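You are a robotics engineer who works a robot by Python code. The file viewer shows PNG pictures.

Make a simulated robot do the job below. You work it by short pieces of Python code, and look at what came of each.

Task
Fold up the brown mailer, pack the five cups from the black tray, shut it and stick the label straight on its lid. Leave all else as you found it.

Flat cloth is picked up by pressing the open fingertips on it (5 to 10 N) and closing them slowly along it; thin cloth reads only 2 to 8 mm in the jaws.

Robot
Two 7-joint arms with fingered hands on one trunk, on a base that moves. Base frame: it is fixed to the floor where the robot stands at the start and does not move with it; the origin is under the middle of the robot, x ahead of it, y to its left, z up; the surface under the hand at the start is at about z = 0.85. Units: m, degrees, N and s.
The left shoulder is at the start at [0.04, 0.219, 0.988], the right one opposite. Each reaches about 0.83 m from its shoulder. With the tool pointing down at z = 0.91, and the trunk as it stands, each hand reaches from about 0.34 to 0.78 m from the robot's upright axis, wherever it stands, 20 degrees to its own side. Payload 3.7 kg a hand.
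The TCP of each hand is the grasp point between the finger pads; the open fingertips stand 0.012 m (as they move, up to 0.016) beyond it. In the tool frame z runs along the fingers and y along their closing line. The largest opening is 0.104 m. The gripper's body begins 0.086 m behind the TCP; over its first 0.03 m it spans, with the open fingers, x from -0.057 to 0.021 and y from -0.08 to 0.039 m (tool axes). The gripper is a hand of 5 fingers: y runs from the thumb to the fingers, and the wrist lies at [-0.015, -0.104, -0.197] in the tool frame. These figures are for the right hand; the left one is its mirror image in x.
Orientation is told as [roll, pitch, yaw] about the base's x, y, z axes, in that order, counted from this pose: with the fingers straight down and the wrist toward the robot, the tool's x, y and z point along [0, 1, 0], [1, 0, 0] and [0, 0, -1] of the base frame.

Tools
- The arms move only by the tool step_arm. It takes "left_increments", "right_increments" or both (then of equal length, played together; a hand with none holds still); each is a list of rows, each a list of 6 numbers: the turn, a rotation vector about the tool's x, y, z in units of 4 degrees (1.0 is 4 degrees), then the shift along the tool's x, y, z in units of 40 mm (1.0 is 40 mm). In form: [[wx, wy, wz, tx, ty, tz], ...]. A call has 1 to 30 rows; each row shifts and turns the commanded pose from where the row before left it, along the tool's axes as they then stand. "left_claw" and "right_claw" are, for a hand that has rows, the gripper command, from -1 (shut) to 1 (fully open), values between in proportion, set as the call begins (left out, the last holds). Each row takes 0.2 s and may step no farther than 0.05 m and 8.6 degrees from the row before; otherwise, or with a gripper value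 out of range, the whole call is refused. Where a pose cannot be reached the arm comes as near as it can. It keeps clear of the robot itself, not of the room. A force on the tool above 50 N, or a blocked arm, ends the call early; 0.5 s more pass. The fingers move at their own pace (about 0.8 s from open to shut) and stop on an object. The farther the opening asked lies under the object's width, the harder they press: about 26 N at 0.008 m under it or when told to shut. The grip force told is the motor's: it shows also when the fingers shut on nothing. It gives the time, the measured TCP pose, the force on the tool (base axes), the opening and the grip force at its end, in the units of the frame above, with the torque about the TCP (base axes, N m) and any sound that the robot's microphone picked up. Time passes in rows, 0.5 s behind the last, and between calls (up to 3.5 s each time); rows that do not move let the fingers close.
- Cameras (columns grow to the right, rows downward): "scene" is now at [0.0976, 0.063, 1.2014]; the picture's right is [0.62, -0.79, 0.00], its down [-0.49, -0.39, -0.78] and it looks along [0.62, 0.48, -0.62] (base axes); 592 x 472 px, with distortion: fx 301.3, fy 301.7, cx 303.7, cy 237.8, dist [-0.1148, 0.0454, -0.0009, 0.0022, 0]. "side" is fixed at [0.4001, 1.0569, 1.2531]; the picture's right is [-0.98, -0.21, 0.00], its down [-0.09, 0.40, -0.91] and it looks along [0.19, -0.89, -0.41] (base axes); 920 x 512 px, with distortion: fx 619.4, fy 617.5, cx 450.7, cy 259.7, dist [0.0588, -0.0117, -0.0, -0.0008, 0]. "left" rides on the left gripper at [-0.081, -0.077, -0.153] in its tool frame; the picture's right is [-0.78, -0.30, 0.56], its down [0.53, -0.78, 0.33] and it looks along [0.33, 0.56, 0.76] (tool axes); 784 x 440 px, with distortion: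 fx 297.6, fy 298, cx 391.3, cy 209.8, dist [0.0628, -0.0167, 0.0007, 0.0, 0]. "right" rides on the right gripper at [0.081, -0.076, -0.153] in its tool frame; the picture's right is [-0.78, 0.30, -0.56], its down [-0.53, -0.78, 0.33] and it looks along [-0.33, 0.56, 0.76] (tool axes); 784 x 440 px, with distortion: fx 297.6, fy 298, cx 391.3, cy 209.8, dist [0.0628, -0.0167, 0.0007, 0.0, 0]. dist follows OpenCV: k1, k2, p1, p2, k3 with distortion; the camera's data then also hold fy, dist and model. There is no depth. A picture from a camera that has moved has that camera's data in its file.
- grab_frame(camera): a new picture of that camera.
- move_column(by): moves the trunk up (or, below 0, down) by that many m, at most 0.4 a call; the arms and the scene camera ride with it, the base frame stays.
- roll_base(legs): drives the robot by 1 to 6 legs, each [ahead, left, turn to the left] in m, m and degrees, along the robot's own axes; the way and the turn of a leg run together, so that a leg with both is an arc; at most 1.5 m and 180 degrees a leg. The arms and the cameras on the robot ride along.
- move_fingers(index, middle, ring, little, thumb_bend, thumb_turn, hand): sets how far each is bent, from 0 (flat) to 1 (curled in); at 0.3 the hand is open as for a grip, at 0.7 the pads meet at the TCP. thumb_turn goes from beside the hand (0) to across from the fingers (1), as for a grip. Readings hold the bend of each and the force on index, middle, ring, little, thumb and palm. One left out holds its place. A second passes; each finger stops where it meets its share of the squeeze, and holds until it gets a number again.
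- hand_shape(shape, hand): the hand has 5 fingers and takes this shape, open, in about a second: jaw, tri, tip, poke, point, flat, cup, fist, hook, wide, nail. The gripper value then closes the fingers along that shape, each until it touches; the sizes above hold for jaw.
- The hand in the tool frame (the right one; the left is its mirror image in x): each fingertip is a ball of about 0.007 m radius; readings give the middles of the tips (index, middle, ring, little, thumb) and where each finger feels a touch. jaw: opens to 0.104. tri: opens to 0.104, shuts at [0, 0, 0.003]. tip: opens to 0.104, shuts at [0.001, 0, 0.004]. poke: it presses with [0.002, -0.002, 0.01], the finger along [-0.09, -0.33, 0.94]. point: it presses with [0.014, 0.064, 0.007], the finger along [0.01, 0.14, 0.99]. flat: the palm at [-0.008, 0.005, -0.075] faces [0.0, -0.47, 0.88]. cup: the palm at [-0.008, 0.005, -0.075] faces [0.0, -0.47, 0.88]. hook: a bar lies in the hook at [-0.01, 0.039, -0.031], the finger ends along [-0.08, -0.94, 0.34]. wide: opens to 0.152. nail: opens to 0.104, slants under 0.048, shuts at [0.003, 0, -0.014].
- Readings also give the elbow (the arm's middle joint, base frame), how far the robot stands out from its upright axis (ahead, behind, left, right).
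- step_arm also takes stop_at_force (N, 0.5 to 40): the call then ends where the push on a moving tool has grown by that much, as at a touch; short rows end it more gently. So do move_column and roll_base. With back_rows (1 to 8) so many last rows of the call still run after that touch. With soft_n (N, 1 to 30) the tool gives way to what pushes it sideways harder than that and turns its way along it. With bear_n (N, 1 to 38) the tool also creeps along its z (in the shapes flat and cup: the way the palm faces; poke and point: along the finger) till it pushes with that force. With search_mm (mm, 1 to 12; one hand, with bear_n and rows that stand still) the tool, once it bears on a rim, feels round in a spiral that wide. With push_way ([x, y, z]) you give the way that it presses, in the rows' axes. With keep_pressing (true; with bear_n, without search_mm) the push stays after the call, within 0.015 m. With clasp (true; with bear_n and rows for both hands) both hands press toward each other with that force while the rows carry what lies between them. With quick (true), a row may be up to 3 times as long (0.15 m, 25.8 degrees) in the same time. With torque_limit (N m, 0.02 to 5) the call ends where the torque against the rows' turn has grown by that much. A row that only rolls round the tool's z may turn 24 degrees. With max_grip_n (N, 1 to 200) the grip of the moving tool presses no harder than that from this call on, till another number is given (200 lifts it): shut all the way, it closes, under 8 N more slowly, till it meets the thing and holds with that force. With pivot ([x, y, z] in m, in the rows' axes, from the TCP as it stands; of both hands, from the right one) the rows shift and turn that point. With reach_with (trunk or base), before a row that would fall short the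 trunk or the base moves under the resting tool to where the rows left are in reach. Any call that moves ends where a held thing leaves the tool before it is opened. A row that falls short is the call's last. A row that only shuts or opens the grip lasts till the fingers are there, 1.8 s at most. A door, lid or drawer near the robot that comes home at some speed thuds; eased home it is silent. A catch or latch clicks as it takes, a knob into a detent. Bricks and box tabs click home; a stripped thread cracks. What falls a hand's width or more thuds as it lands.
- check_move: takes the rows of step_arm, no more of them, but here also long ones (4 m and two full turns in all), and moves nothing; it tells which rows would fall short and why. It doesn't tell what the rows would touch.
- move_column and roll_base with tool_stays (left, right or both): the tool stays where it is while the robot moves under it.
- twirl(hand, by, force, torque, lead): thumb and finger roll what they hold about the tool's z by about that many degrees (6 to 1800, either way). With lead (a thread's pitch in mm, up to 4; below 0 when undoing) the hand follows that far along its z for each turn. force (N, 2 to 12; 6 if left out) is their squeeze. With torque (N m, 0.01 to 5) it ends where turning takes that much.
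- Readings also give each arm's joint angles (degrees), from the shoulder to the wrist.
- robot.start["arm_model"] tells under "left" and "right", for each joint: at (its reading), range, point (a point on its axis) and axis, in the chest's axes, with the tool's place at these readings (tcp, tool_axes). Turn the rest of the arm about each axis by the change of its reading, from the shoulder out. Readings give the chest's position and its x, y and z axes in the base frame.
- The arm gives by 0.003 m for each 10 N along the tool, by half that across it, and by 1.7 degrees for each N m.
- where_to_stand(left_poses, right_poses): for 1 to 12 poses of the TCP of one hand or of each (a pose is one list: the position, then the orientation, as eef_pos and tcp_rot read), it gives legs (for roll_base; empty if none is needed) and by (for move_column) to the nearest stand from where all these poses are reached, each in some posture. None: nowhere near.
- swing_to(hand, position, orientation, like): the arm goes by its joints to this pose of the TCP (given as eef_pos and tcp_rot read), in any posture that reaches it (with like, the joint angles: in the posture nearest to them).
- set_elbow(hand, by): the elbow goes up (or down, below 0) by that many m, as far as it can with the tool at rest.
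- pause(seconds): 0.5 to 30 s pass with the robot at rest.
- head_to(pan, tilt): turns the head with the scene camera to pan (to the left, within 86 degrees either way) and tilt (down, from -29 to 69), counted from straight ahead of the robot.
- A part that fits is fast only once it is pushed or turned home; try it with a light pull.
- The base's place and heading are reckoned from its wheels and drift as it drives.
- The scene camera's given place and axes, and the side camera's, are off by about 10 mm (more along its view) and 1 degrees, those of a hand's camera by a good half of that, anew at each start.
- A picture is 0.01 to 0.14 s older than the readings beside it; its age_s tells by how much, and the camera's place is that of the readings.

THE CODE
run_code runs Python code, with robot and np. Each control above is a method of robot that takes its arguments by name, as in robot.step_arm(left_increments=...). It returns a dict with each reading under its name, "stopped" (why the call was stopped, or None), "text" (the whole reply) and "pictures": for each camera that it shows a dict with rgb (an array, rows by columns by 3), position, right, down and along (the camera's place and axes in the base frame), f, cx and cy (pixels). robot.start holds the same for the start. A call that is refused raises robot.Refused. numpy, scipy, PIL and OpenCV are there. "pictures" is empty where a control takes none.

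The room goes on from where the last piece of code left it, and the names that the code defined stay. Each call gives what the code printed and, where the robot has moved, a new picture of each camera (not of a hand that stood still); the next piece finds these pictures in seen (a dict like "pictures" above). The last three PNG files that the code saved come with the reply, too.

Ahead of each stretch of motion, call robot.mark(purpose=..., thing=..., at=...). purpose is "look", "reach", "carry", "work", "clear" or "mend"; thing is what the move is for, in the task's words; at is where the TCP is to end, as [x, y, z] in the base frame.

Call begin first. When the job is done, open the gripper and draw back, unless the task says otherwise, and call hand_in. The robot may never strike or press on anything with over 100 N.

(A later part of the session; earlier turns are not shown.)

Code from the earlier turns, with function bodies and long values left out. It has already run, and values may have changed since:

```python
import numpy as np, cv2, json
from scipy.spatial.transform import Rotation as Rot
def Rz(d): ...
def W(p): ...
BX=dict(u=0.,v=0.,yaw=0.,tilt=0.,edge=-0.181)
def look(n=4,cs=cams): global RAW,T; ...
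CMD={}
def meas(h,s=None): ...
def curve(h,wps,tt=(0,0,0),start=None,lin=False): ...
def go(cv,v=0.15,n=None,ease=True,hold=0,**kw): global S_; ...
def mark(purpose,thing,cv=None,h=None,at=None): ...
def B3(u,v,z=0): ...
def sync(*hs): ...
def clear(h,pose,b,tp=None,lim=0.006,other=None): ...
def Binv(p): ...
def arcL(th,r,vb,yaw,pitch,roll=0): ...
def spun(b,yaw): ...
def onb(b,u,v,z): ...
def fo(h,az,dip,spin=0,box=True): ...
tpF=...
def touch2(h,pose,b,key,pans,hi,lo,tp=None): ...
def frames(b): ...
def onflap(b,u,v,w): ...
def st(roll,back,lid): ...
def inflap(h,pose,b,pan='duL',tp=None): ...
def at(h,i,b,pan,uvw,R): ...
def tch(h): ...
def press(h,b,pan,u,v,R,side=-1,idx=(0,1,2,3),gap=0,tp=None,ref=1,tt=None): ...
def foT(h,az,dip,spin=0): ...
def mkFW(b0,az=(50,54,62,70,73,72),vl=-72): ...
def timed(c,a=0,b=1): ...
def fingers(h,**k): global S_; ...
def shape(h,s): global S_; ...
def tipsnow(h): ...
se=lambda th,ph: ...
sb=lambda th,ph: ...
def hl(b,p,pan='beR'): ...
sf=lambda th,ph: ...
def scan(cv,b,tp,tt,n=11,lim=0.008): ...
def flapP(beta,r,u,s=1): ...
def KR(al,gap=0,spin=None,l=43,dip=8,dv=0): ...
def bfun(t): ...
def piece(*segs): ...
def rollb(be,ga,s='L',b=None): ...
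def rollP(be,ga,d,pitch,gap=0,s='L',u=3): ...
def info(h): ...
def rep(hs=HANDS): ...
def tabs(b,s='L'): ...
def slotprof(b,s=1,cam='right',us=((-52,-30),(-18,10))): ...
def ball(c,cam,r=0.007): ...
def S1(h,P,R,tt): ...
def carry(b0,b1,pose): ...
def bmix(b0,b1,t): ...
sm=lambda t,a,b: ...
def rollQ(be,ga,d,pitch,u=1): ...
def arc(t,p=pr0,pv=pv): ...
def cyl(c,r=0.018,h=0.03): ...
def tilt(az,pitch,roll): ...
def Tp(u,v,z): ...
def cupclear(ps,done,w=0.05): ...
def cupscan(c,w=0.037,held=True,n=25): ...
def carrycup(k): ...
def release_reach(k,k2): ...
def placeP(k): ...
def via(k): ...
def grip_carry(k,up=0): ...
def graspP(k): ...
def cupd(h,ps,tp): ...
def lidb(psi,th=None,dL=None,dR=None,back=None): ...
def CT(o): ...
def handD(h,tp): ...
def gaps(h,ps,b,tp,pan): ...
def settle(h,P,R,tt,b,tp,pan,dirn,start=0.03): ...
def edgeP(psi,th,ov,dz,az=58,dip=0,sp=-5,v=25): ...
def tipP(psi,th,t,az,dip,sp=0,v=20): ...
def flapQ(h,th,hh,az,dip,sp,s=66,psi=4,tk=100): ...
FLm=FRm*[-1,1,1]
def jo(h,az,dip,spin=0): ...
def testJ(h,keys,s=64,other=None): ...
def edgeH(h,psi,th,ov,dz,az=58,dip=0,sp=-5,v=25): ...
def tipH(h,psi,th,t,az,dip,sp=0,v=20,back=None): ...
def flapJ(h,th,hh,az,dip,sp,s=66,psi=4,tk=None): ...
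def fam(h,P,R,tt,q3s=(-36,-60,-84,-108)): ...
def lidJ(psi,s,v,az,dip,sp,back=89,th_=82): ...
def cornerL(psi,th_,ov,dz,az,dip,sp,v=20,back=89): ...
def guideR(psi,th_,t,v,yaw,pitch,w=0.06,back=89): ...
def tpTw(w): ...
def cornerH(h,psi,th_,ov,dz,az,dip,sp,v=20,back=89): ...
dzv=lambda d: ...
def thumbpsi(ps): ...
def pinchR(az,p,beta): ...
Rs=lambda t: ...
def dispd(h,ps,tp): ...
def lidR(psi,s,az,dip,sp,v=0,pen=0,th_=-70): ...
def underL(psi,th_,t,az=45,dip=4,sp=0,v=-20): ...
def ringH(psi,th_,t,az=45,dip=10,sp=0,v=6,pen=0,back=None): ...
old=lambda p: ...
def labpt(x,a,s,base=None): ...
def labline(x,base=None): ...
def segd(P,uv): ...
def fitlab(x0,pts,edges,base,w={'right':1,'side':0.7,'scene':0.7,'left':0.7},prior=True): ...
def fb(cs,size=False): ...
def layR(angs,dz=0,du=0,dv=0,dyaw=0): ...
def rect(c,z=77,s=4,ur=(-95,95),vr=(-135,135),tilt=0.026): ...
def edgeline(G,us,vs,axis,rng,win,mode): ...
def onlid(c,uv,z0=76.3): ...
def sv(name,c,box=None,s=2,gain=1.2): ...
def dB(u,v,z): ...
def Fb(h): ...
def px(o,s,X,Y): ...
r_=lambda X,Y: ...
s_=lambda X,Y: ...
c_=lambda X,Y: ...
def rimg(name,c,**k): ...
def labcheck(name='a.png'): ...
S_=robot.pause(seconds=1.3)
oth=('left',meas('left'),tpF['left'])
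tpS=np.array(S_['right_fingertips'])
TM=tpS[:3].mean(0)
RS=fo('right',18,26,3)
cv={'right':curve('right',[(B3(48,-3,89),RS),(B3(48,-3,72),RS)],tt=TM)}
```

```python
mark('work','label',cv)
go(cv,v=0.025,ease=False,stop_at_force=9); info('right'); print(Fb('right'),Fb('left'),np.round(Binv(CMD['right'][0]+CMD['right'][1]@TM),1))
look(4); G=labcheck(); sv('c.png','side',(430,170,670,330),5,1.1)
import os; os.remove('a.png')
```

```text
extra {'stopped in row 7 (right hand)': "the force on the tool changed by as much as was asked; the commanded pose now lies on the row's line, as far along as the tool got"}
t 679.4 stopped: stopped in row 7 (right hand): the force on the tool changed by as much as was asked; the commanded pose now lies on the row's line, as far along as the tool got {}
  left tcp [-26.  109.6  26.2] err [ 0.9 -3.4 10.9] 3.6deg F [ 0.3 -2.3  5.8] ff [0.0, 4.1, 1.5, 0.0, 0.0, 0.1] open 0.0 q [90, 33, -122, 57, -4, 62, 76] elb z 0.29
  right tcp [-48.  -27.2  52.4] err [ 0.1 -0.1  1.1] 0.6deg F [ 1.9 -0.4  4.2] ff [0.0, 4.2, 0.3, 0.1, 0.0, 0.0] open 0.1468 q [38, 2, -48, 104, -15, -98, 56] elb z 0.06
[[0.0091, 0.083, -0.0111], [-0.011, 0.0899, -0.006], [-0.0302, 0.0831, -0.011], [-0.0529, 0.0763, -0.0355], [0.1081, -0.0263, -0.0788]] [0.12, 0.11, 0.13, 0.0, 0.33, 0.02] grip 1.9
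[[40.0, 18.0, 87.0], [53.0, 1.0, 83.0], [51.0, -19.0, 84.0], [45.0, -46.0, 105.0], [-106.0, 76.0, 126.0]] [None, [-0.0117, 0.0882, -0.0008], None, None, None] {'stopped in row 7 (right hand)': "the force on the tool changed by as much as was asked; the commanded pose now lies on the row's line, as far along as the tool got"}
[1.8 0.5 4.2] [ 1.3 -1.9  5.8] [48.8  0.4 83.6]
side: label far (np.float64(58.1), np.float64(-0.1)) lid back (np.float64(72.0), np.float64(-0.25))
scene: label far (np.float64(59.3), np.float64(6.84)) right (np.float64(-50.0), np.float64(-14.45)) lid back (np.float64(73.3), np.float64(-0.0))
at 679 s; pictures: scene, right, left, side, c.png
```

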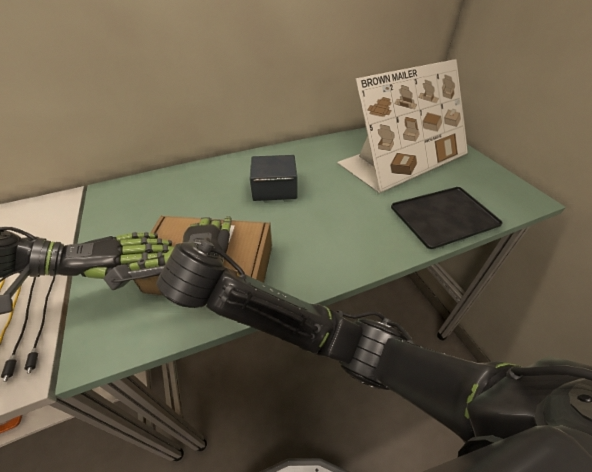

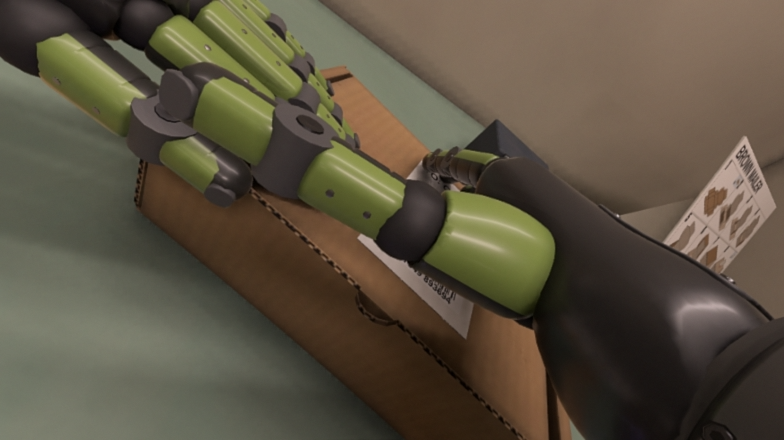

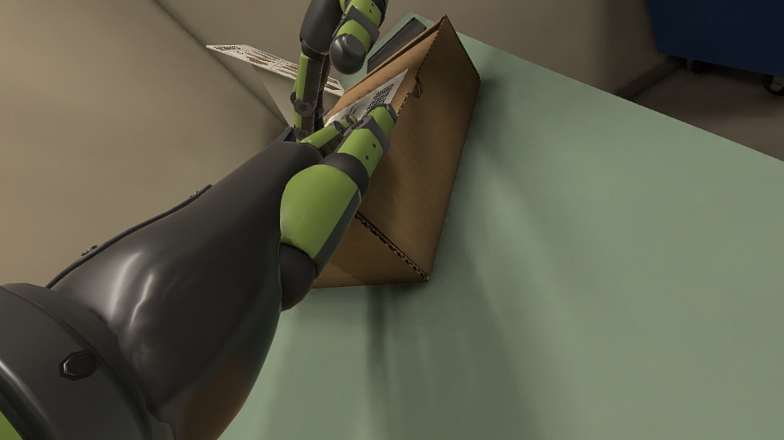

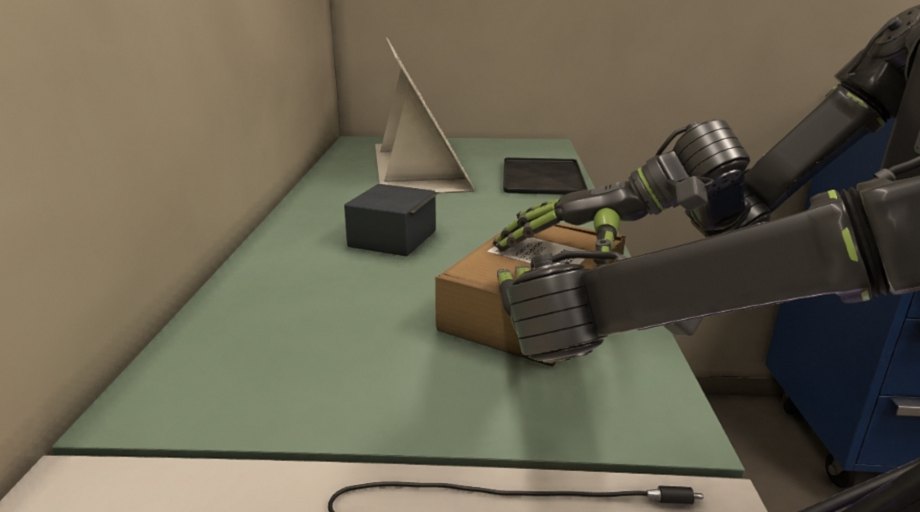

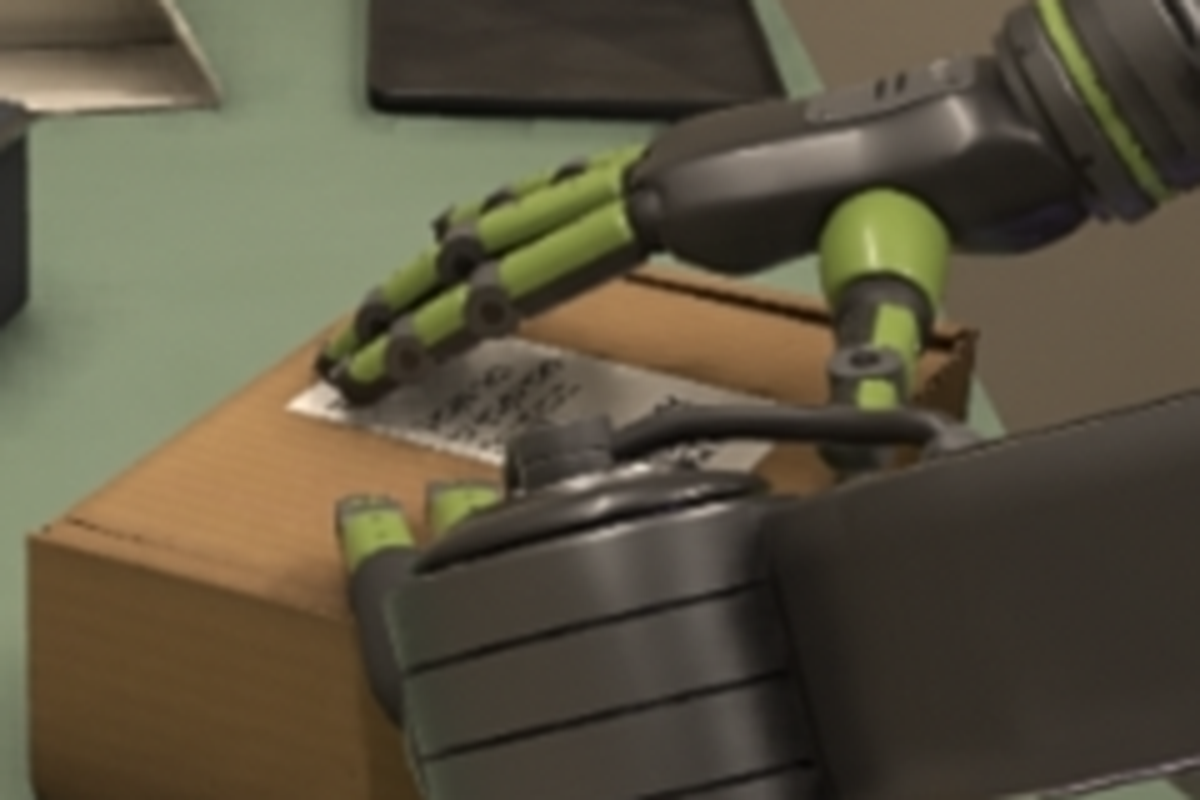

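```python
oldL=CMD['left']; sync('left'); 
print(np.round(Binv(CMD['left'][0]+CMD['left'][1]@FLm),1),np.round(Binv(oldL[0]+oldL[1]@FLm),1),np.degrees(Rot.from_matrix(CMD['left'][1]@oldL[1].T).magnitude()))
cL=CMD['left'][0]+CMD['left'][1]@FLm; cR=CMD['right'][0]+CMD['right'][1]@TM
RS=fo('right',18,24,-1)
cv={'right':curve('right',[(cR+dB(0,-2,-7),RS)],tt=TM),'left':curve('left',[(cL+dB(0,0,-9),oldL[1])],tt=FLm)}
mark('work','label',cv,'right')
go(cv,n=4,hold=2); info('right'); print(Fb('right'),Fb('left'),np.round(Binv(CMD['right'][0]+CMD['right'][1]@TM),1)); info('left')
look(4); G=labcheck(); sv('c.png','side',(430,170,670,330),5,1.1); os.remove('a.png')
```

```text
[-23.1  43.1  82.1] [-23.6  43.6  68. ] 2.8911625793126476
t 681.1 stopped: None {}
  left tcp [-26.3 113.3  23.2] err [0.4 0.9 2.8] 1.6deg F [-0.5  2.4  7.5] ff [0.1, 6.0, 1.8, 0.0, 0.0, 0.1] open 0.0 q [91, 32, -123, 57, -4, 62, 77] elb z 0.29
  right tcp [-51.6 -35.   47. ] err [-1.6 -1.4  4.1] 0.5deg F [0.4 1.1 8.8] ff [0.0, 8.9, 0.8, 0.1, 0.0, 0.1] open 0.1478 q [38, 3, -49, 104, -15, -98, 53] elb z 0.06
[[0.0102, 0.0866, -0.0142], [-0.01, 0.0927, -0.0084], [-0.0286, 0.0847, -0.0121], [-0.0529, 0.0763, -0.0355], [0.1081, -0.0263, -0.0788]] [0.08, 0.09, 0.12, 0.0, 0.33, 0.02] grip 5.2
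[[41.0, 16.0, 85.0], [54.0, -0.0, 81.0], [52.0, -21.0, 83.0], [46.0, -48.0, 103.0], [-111.0, 69.0, 113.0]] [None, [-0.0095, 0.092, -0.0039], [-0.0286, 0.0838, -0.0064], None, None] {}
[-0.2  1.1  8.8] [-1.6  1.9  7.5] [48.8 -1.6 76.6]
[[-0.0122, 0.0969, -0.0275], [0.0109, 0.1069, -0.0202], [0.0332, 0.0982, -0.0252], [0.0546, 0.0757, -0.0366], [-0.0418, 0.0569, -0.0469]] [0.0, 0.0, 0.0, 0.0, 0.32, 0.0] grip 0.1
[[-50.0, 47.0, 83.0], [-24.0, 46.0, 79.0], [-9.0, 65.0, 80.0], [-1.0, 98.0, 83.0], [-96.0, 72.0, 88.0]] [None, [0.0107, 0.1046, -0.0163], [0.033, 0.0961, -0.0199], None, None] {}
side: label far (np.float64(57.1), np.float64(-2.84)) lid back (np.float64(72.3), np.float64(0.33))
scene: label far (np.float64(62.6), np.float64(-4.19)) right (np.float64(-49.0), np.float64(-4.51)) lid back (np.float64(73.6), np.float64(0.3))
at 681 s; pictures: scene, right, left, side, c.png
```

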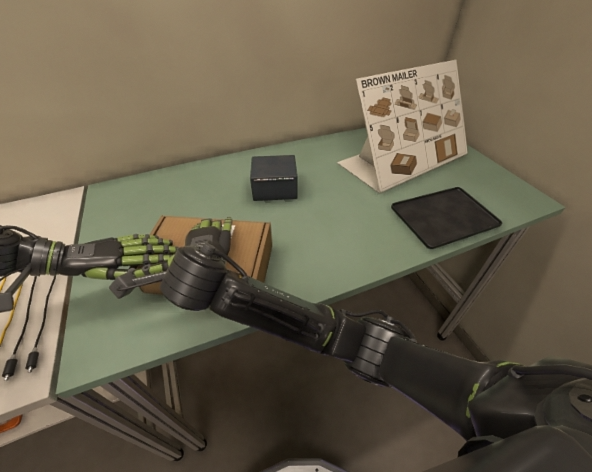

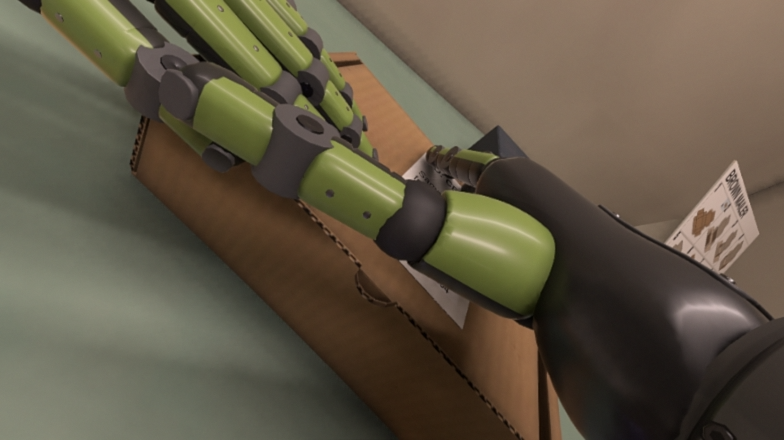

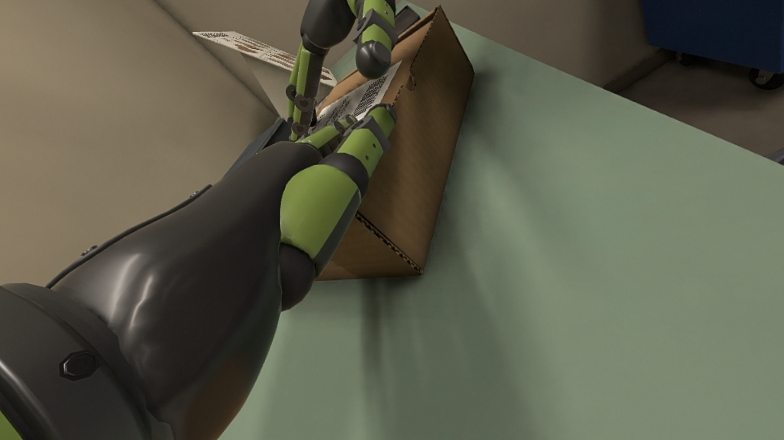

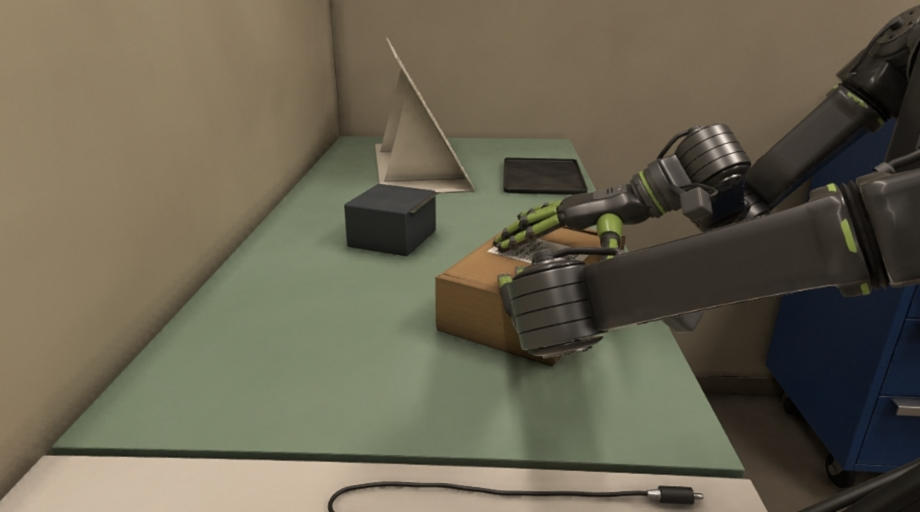

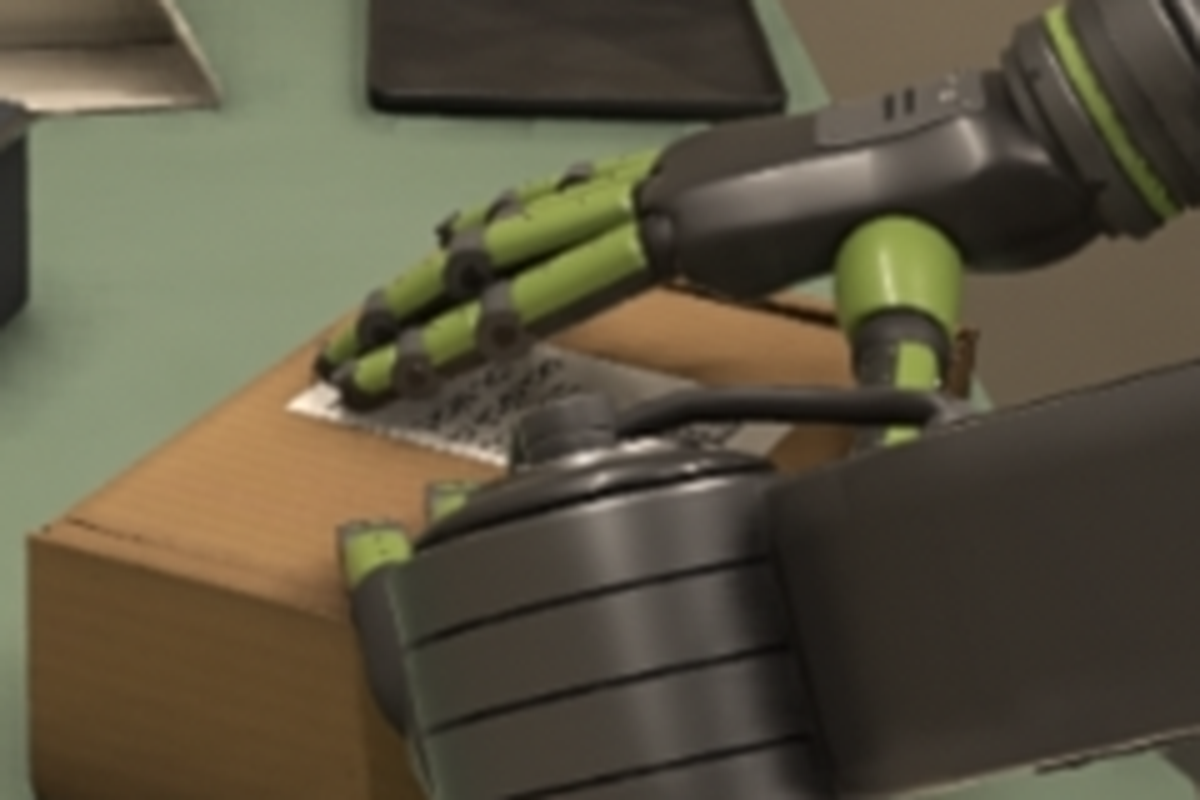

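```python
S_=robot.move_fingers(hand='right',index=0.125,ring=0.15); rep(); info('right'); print(Fb('right'),Fb('left'))
```

```text
t 682.4 stopped: None {}
  left tcp [-25.9 112.4  24.3] err [0.7 0.1 3.9] 1.9deg F [-0.4  0.8  9.4] ff [0.0, 5.5, 3.8, 0.0, 0.1, 0.1] open 0.0 q [91, 32, -123, 57, -4, 62, 77] elb z 0.30
  right tcp [-49.7 -33.3  48.4] err [0.4 0.3 5.5] 0.8deg F [ 3.8  1.4 11.9] ff [0.1, 8.2, 3.5, 0.1, 0.0, 0.2] open 0.1468 q [38, 3, -49, 104, -15, -98, 53] elb z 0.06
[[0.0089, 0.0828, -0.0104], [-0.0108, 0.0908, -0.0071], [-0.0284, 0.0797, -0.0102], [-0.0529, 0.0763, -0.0355], [0.1081, -0.0263, -0.0788]] [0.12, 0.11, 0.15, 0.0, 0.33, 0.02] grip 5.3
[[39.0, 17.0, 82.0], [54.0, 1.0, 81.0], [49.0, -19.0, 81.0], [46.0, -46.0, 105.0], [-110.0, 71.0, 114.0]] [None, [-0.0107, 0.089, -0.0017], [-0.029, 0.0791, -0.0048], None, None] {}
[ 2.7  3.  11.9] [-0.7  0.5  9.4]
at 682 s; pictures: scene, side
```

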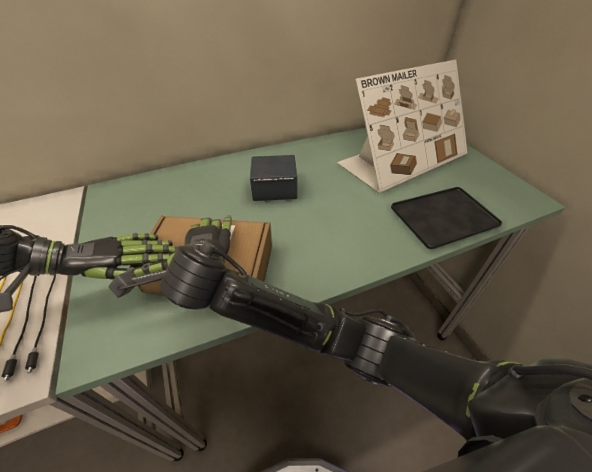

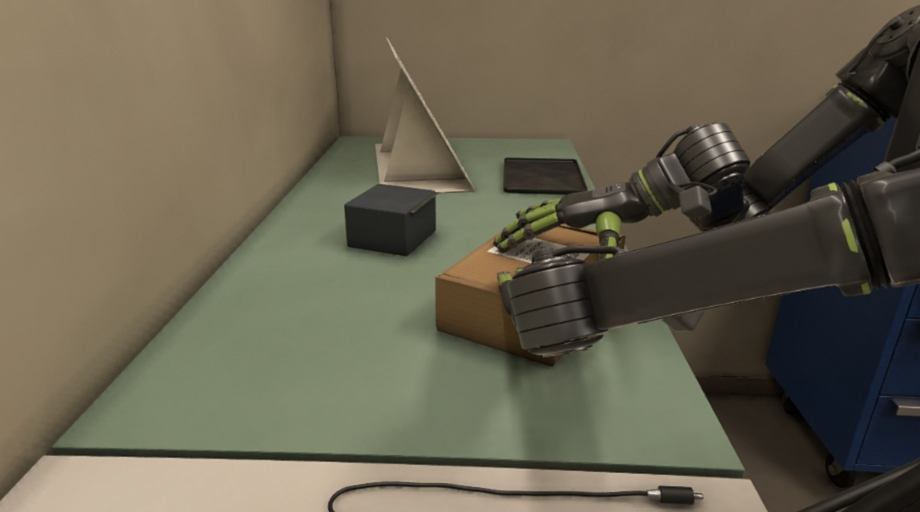

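```python
S_=robot.move_fingers(hand='right',index=0.155); rep(); info('right'); print(Fb('right'),Fb('left'))
look(4); sv('c.png','side',(460,200,620,290),8,1.2); sv('b.png','left',(260,20,440,180),6,1.4)
```

```text
t 683.7 stopped: None {}
  left tcp [-26.  113.8  22.9] err [0.6 1.5 2.5] 1.7deg F [-0.9  2.6  9. ] ff [0.0, 5.3, 3.5, 0.0, 0.0, 0.1] open 0.0 q [91, 32, -123, 57, -4, 62, 77] elb z 0.30
  right tcp [-51.  -35.1  49.5] err [-1.  -1.5  6.6] 0.7deg F [ 3.  -0.2 12.6] ff [3.7, 4.1, 4.7, 0.1, 0.1, 0.1] open 0.1455 q [38, 3, -49, 104, -15, -98, 53] elb z 0.06
[[0.01, 0.0806, -0.0084], [-0.0102, 0.0905, -0.0056], [-0.029, 0.0806, -0.0097], [-0.0529, 0.0763, -0.0355], [0.1081, -0.0263, -0.0788]] [0.14, 0.11, 0.15, 0.0, 0.33, 0.02] grip 6.1
[[37.0, 15.0, 80.0], [53.0, -1.0, 81.0], [49.0, -22.0, 82.0], [46.0, -48.0, 106.0], [-110.0, 69.0, 115.0]] [[0.01, 0.0785, -0.0038], [-0.0099, 0.0887, -0.002], [-0.0288, 0.079, -0.0034], None, None] {}
[ 2.7  1.3 12.6] [-2.   1.8  9. ]
at 684 s; pictures: scene, side, c.png, b.png
```

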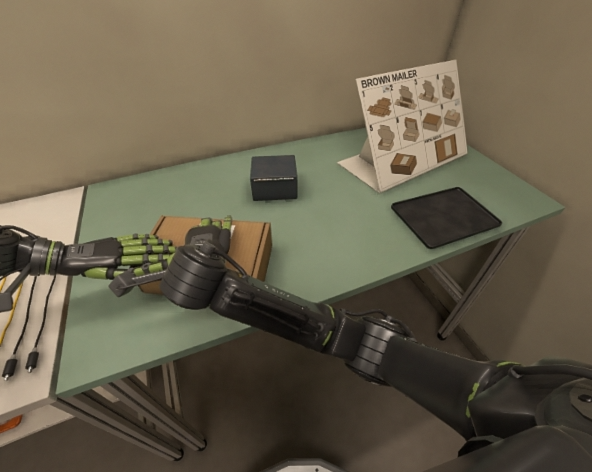

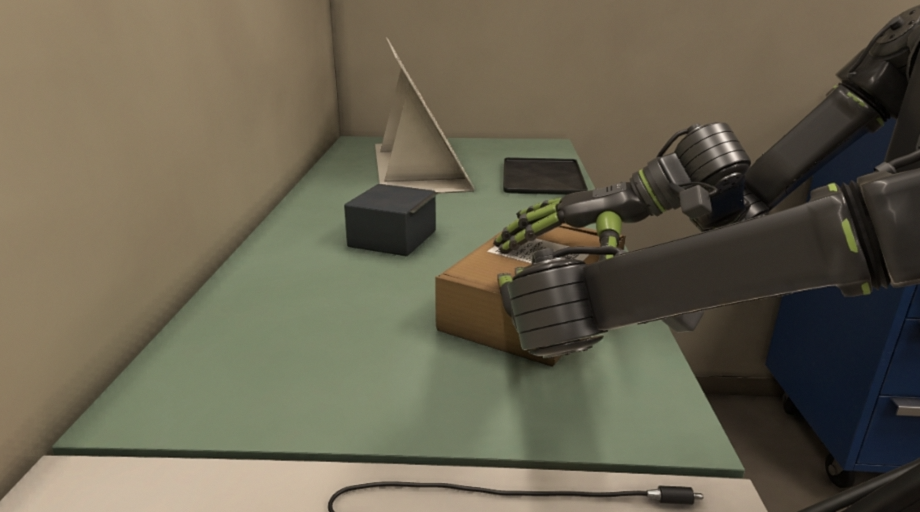

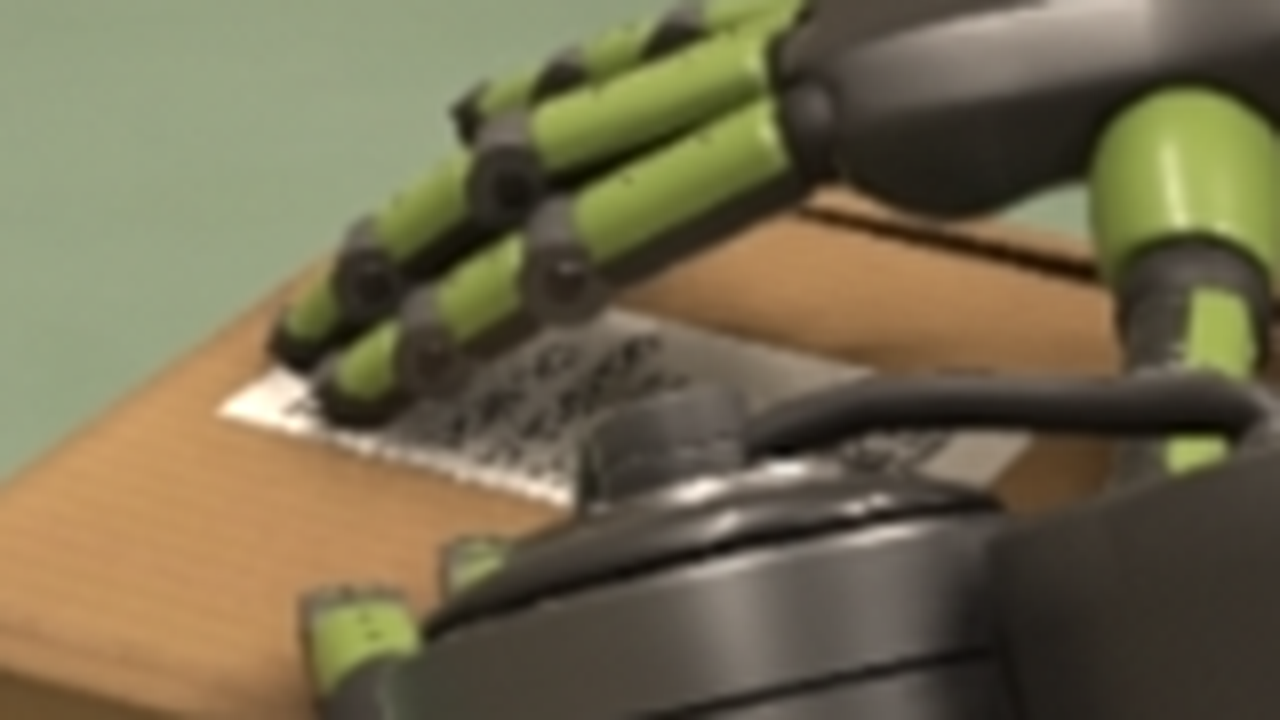

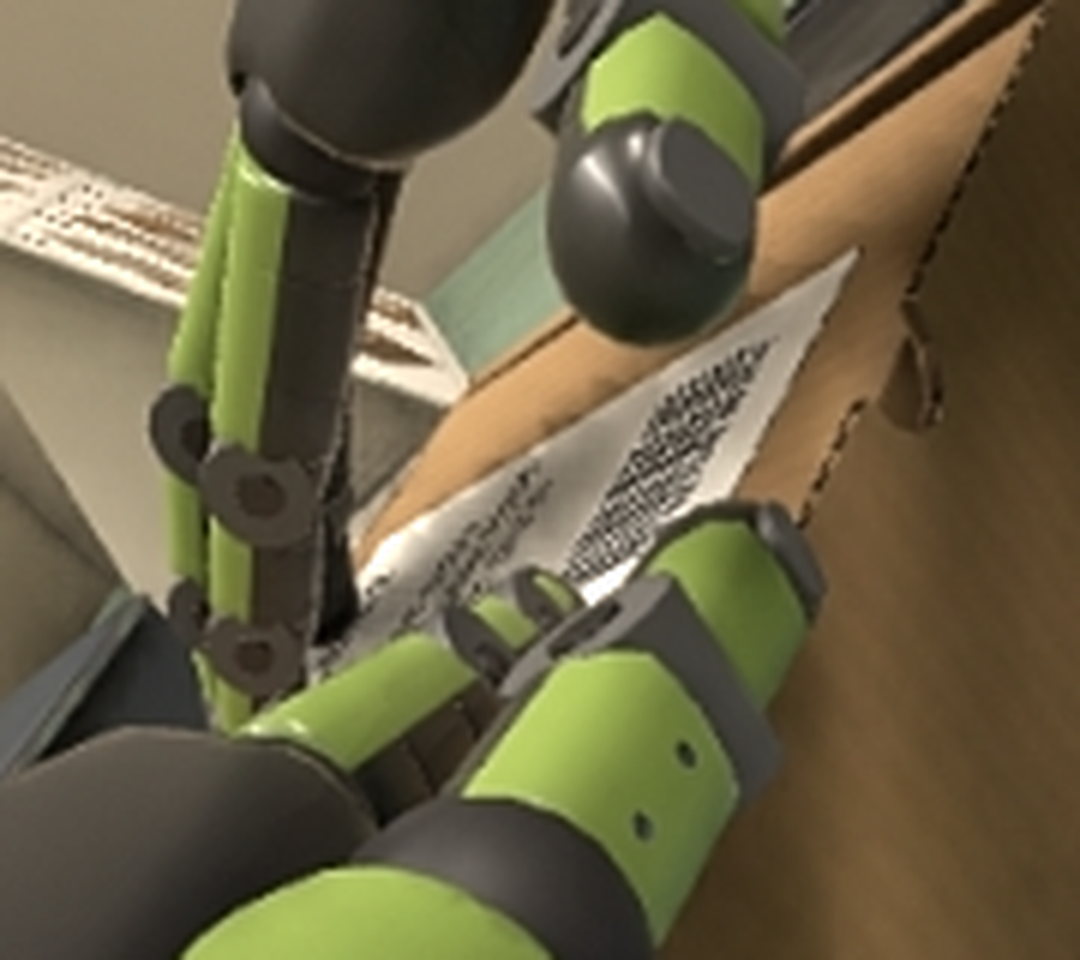

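```python
cL=CMD['left'][0]+CMD['left'][1]@FLm; cR=CMD['right'][0]+CMD['right'][1]@TM
cv={'right':curve('right',[(cR+dB(-14,-1,-2),None)],tt=TM),'left':timed(curve('left',[(cL+dB(0,0,-8),None)],tt=FLm),0,0.5)}
mark('work','label',cv,'right')
go(cv,n=4,hold=1); info('right'); print(Fb('right'),Fb('left'))
look(4); G=labcheck(); os.remove('a.png'); sv('c.png','side',(460,200,620,290),8,1.2); sv('b.png','left',(260,20,440,180),6,1.4)
```

```text
t 685.2 stopped: None {}
  left tcp [-24.8 112.2  18.9] err [ 1.9 -0.1  6.5] 2.9deg F [-1.1  4.4 16.3] ff [0.0, 8.0, 6.6, 1.0, 0.0, 0.0] open 0.0 q [90, 32, -122, 56, -4, 62, 75] elb z 0.29
  right tcp [-63.  -29.5  49. ] err [-0.2 -1.6  8.1] 1.2deg F [ 5.9 -3.7 14.4] ff [7.1, 3.8, 3.5, 0.0, 0.0, 0.1] open 0.145 q [37, 2, -50, 106, -17, -100, 54] elb z 0.06
[[0.0104, 0.0799, -0.0088], [-0.0075, 0.0902, -0.0061], [-0.0294, 0.0797, -0.0077], [-0.0529, 0.0763, -0.0355], [0.1081, -0.0263, -0.0788]] [0.14, 0.12, 0.15, 0.0, 0.33, 0.02] grip 7.5
[[24.0, 13.0, 80.0], [39.0, -1.0, 81.0], [36.0, -25.0, 80.0], [32.0, -51.0, 106.0], [-122.0, 70.0, 115.0]] [[0.0108, 0.0787, -0.0039], [-0.0078, 0.0887, -0.0011], [-0.0287, 0.0786, -0.0036], None, None] {}
[ 7.  -0.6 14.4] [-3.1  3.4 16.3]
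side: label far (np.float64(55.3), np.float64(-3.35)) lid back (np.float64(71.9), np.float64(0.03))
scene: label far (np.float64(58.3), np.float64(0.17)) right (np.float64(-49.9), np.float64(10.92)) lid back (np.float64(73.2), np.float64(0.18))
at 685 s; pictures: scene, right, left, side, c.png, b.png
```

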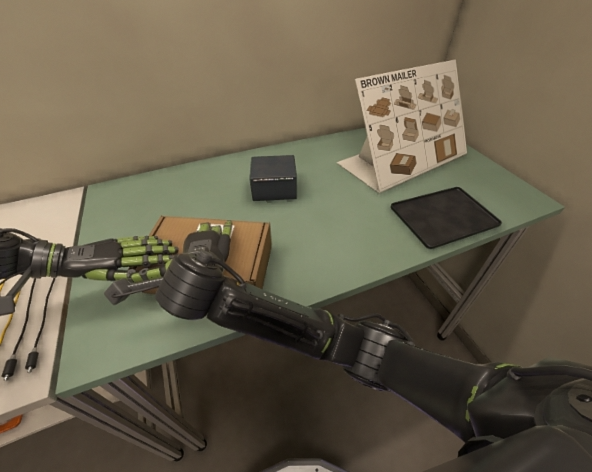

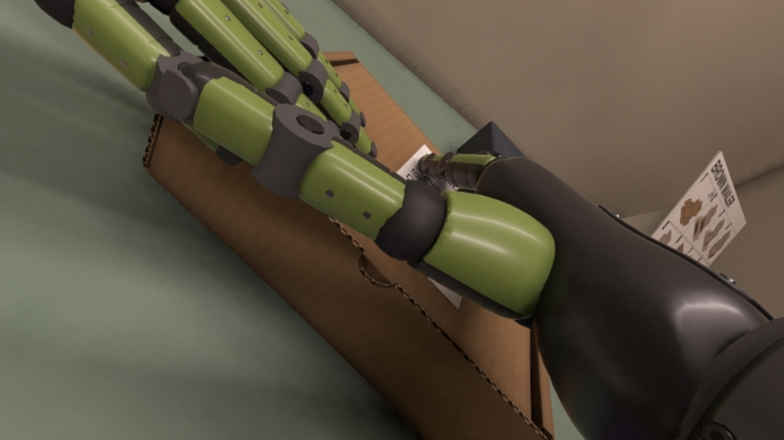

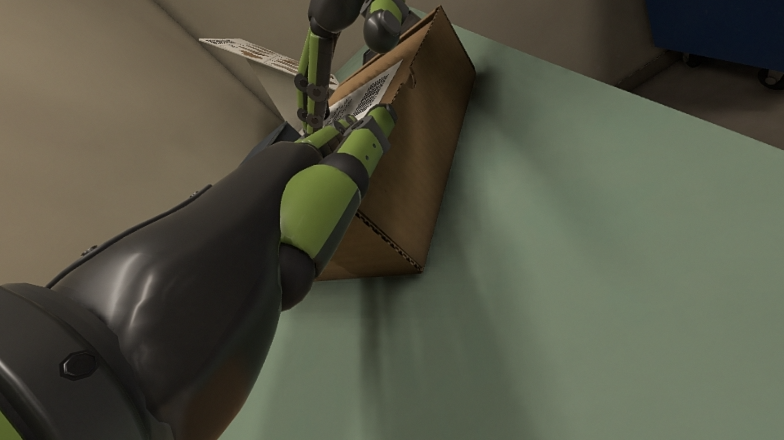

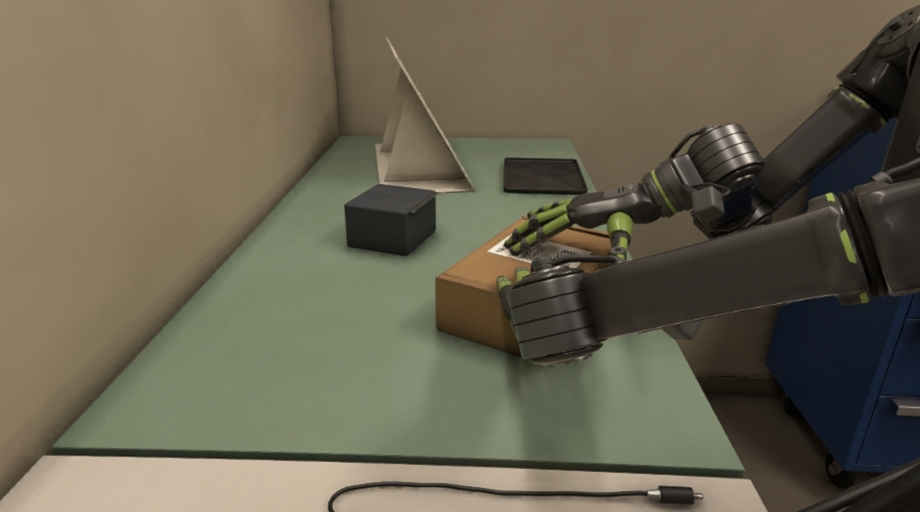

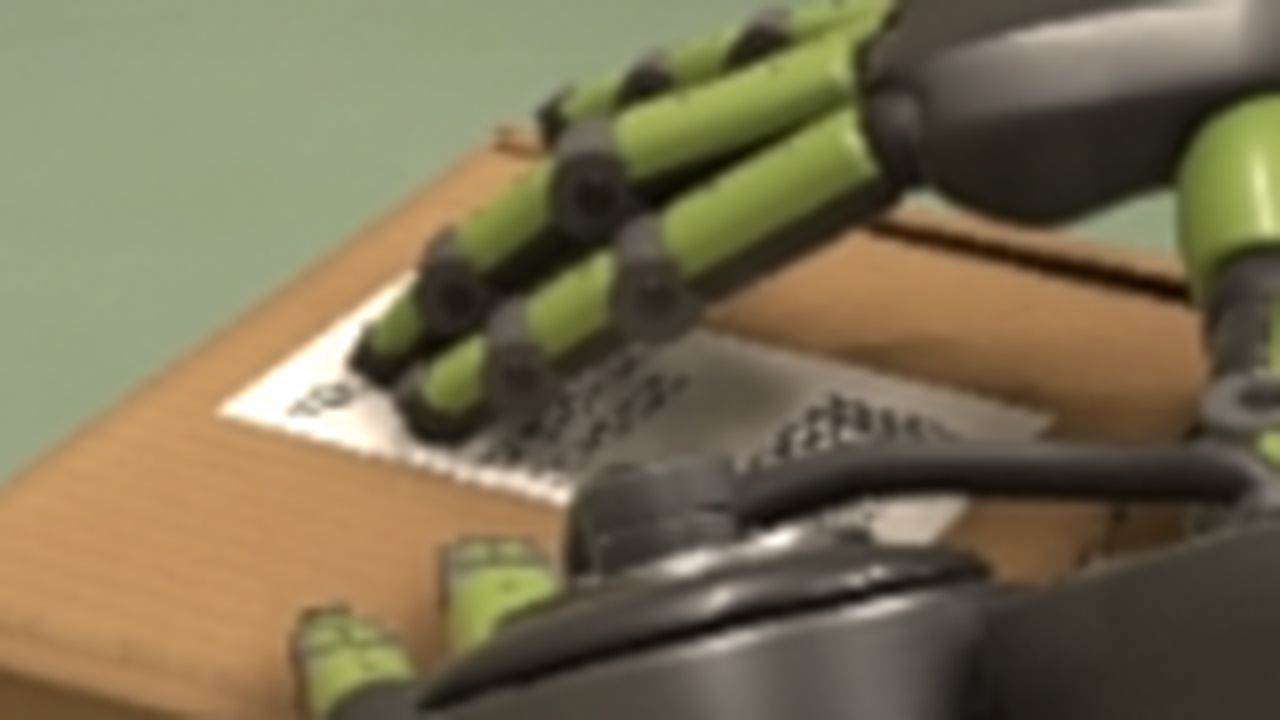

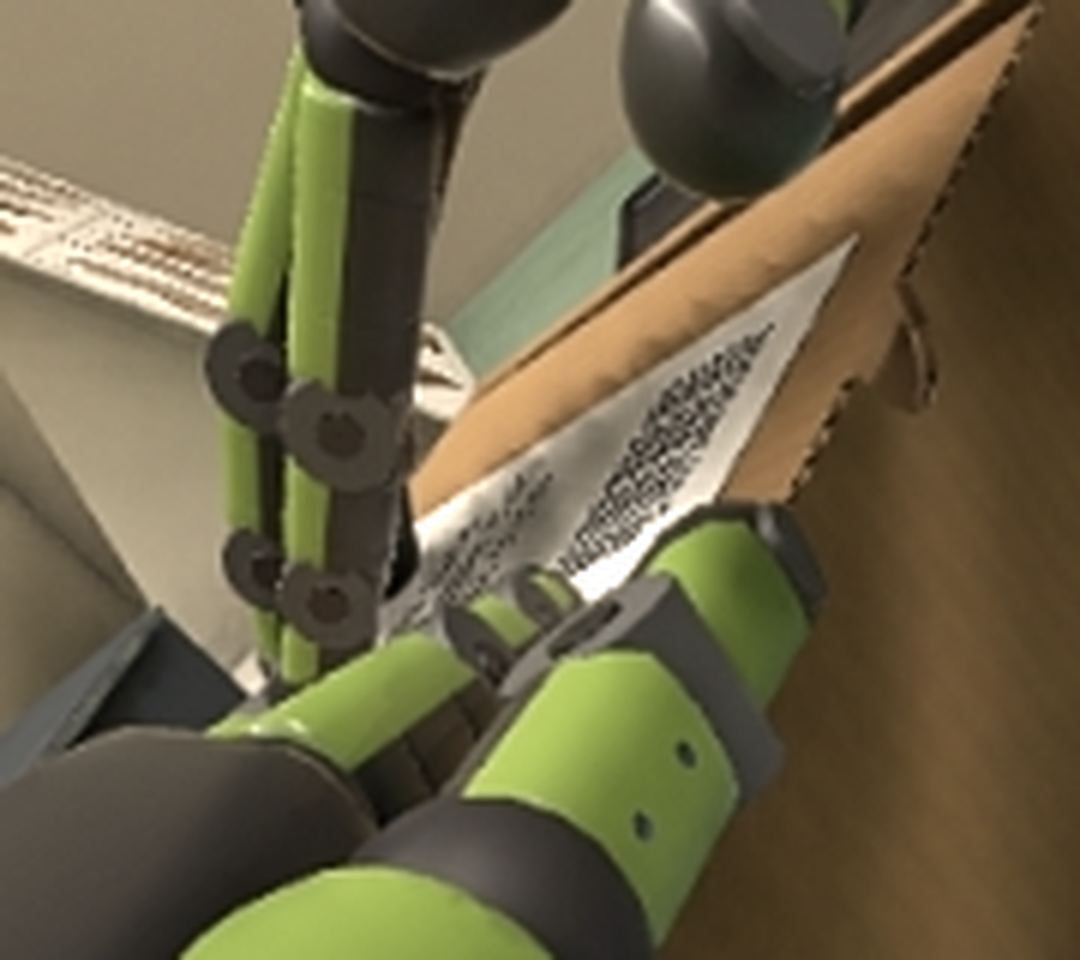

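```python
cR=CMD['right'][0]+CMD['right'][1]@TM; print(np.round(Binv(cR),1))
cv={'right':curve('right',[(B3(-45,-3.5,Binv(cR)[2]-1.5),None)],tt=TM)}
mark('work','label',cv,'right')
go(cv,v=0.045); info('right'); print(Fb('right'),Fb('left'))
look(4); G=labcheck(); sv('c.png','side',(460,200,620,290),8,1.2)
```

```text
[34.8 -2.6 74.6]
t 687.5 stopped: None {}
  left tcp [-25.  112.2  20.4] err [ 1.7 -0.2  8. ] 3.1deg F [-1.6  0.9 16.7] ff [0.0, 9.5, 7.0, 0.0, 0.0, 0.0] open 0.0 q [90, 32, -122, 56, -4, 62, 75] elb z 0.29
  right tcp [-135.7    6.4   45.9] err [-1.9 -2.1  6.5] 0.5deg F [ 2.5 -0.7 10.2] ff [0.0, 5.5, 4.1, 0.0, 0.0, 0.0] open 0.1424 q [34, -1, -60, 112, -22, -111, 58] elb z 0.05
[[0.0187, 0.0871, -0.015], [-0.0046, 0.0918, -0.0075], [-0.0252, 0.0821, -0.01], [-0.0529, 0.0763, -0.0355], [0.1081, -0.0263, -0.0788]] [0.08, 0.1, 0.14, 0.0, 0.33, 0.02] grip 4.6
[[-55.0, 21.0, 84.0], [-41.0, 1.0, 78.0], [-45.0, -22.0, 79.0], [-48.0, -52.0, 102.0], [-203.0, 67.0, 113.0]] [None, [-0.0046, 0.0899, -0.0033], [-0.0252, 0.081, -0.0045], None, None] {}
[ 2.6  0.6 10.2] [-1.8  0.  16.7]
side: label far (np.float64(56.6), np.float64(-0.26)) lid back (np.float64(71.9), np.float64(0.03))
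scene: label far (np.float64(57.9), np.float64(0.59)) right (np.float64(-51.9), np.float64(-1.17)) lid back (np.float64(73.0), np.float64(0.09))
at 687 s; pictures: scene, right, side, a.png, c.png
```

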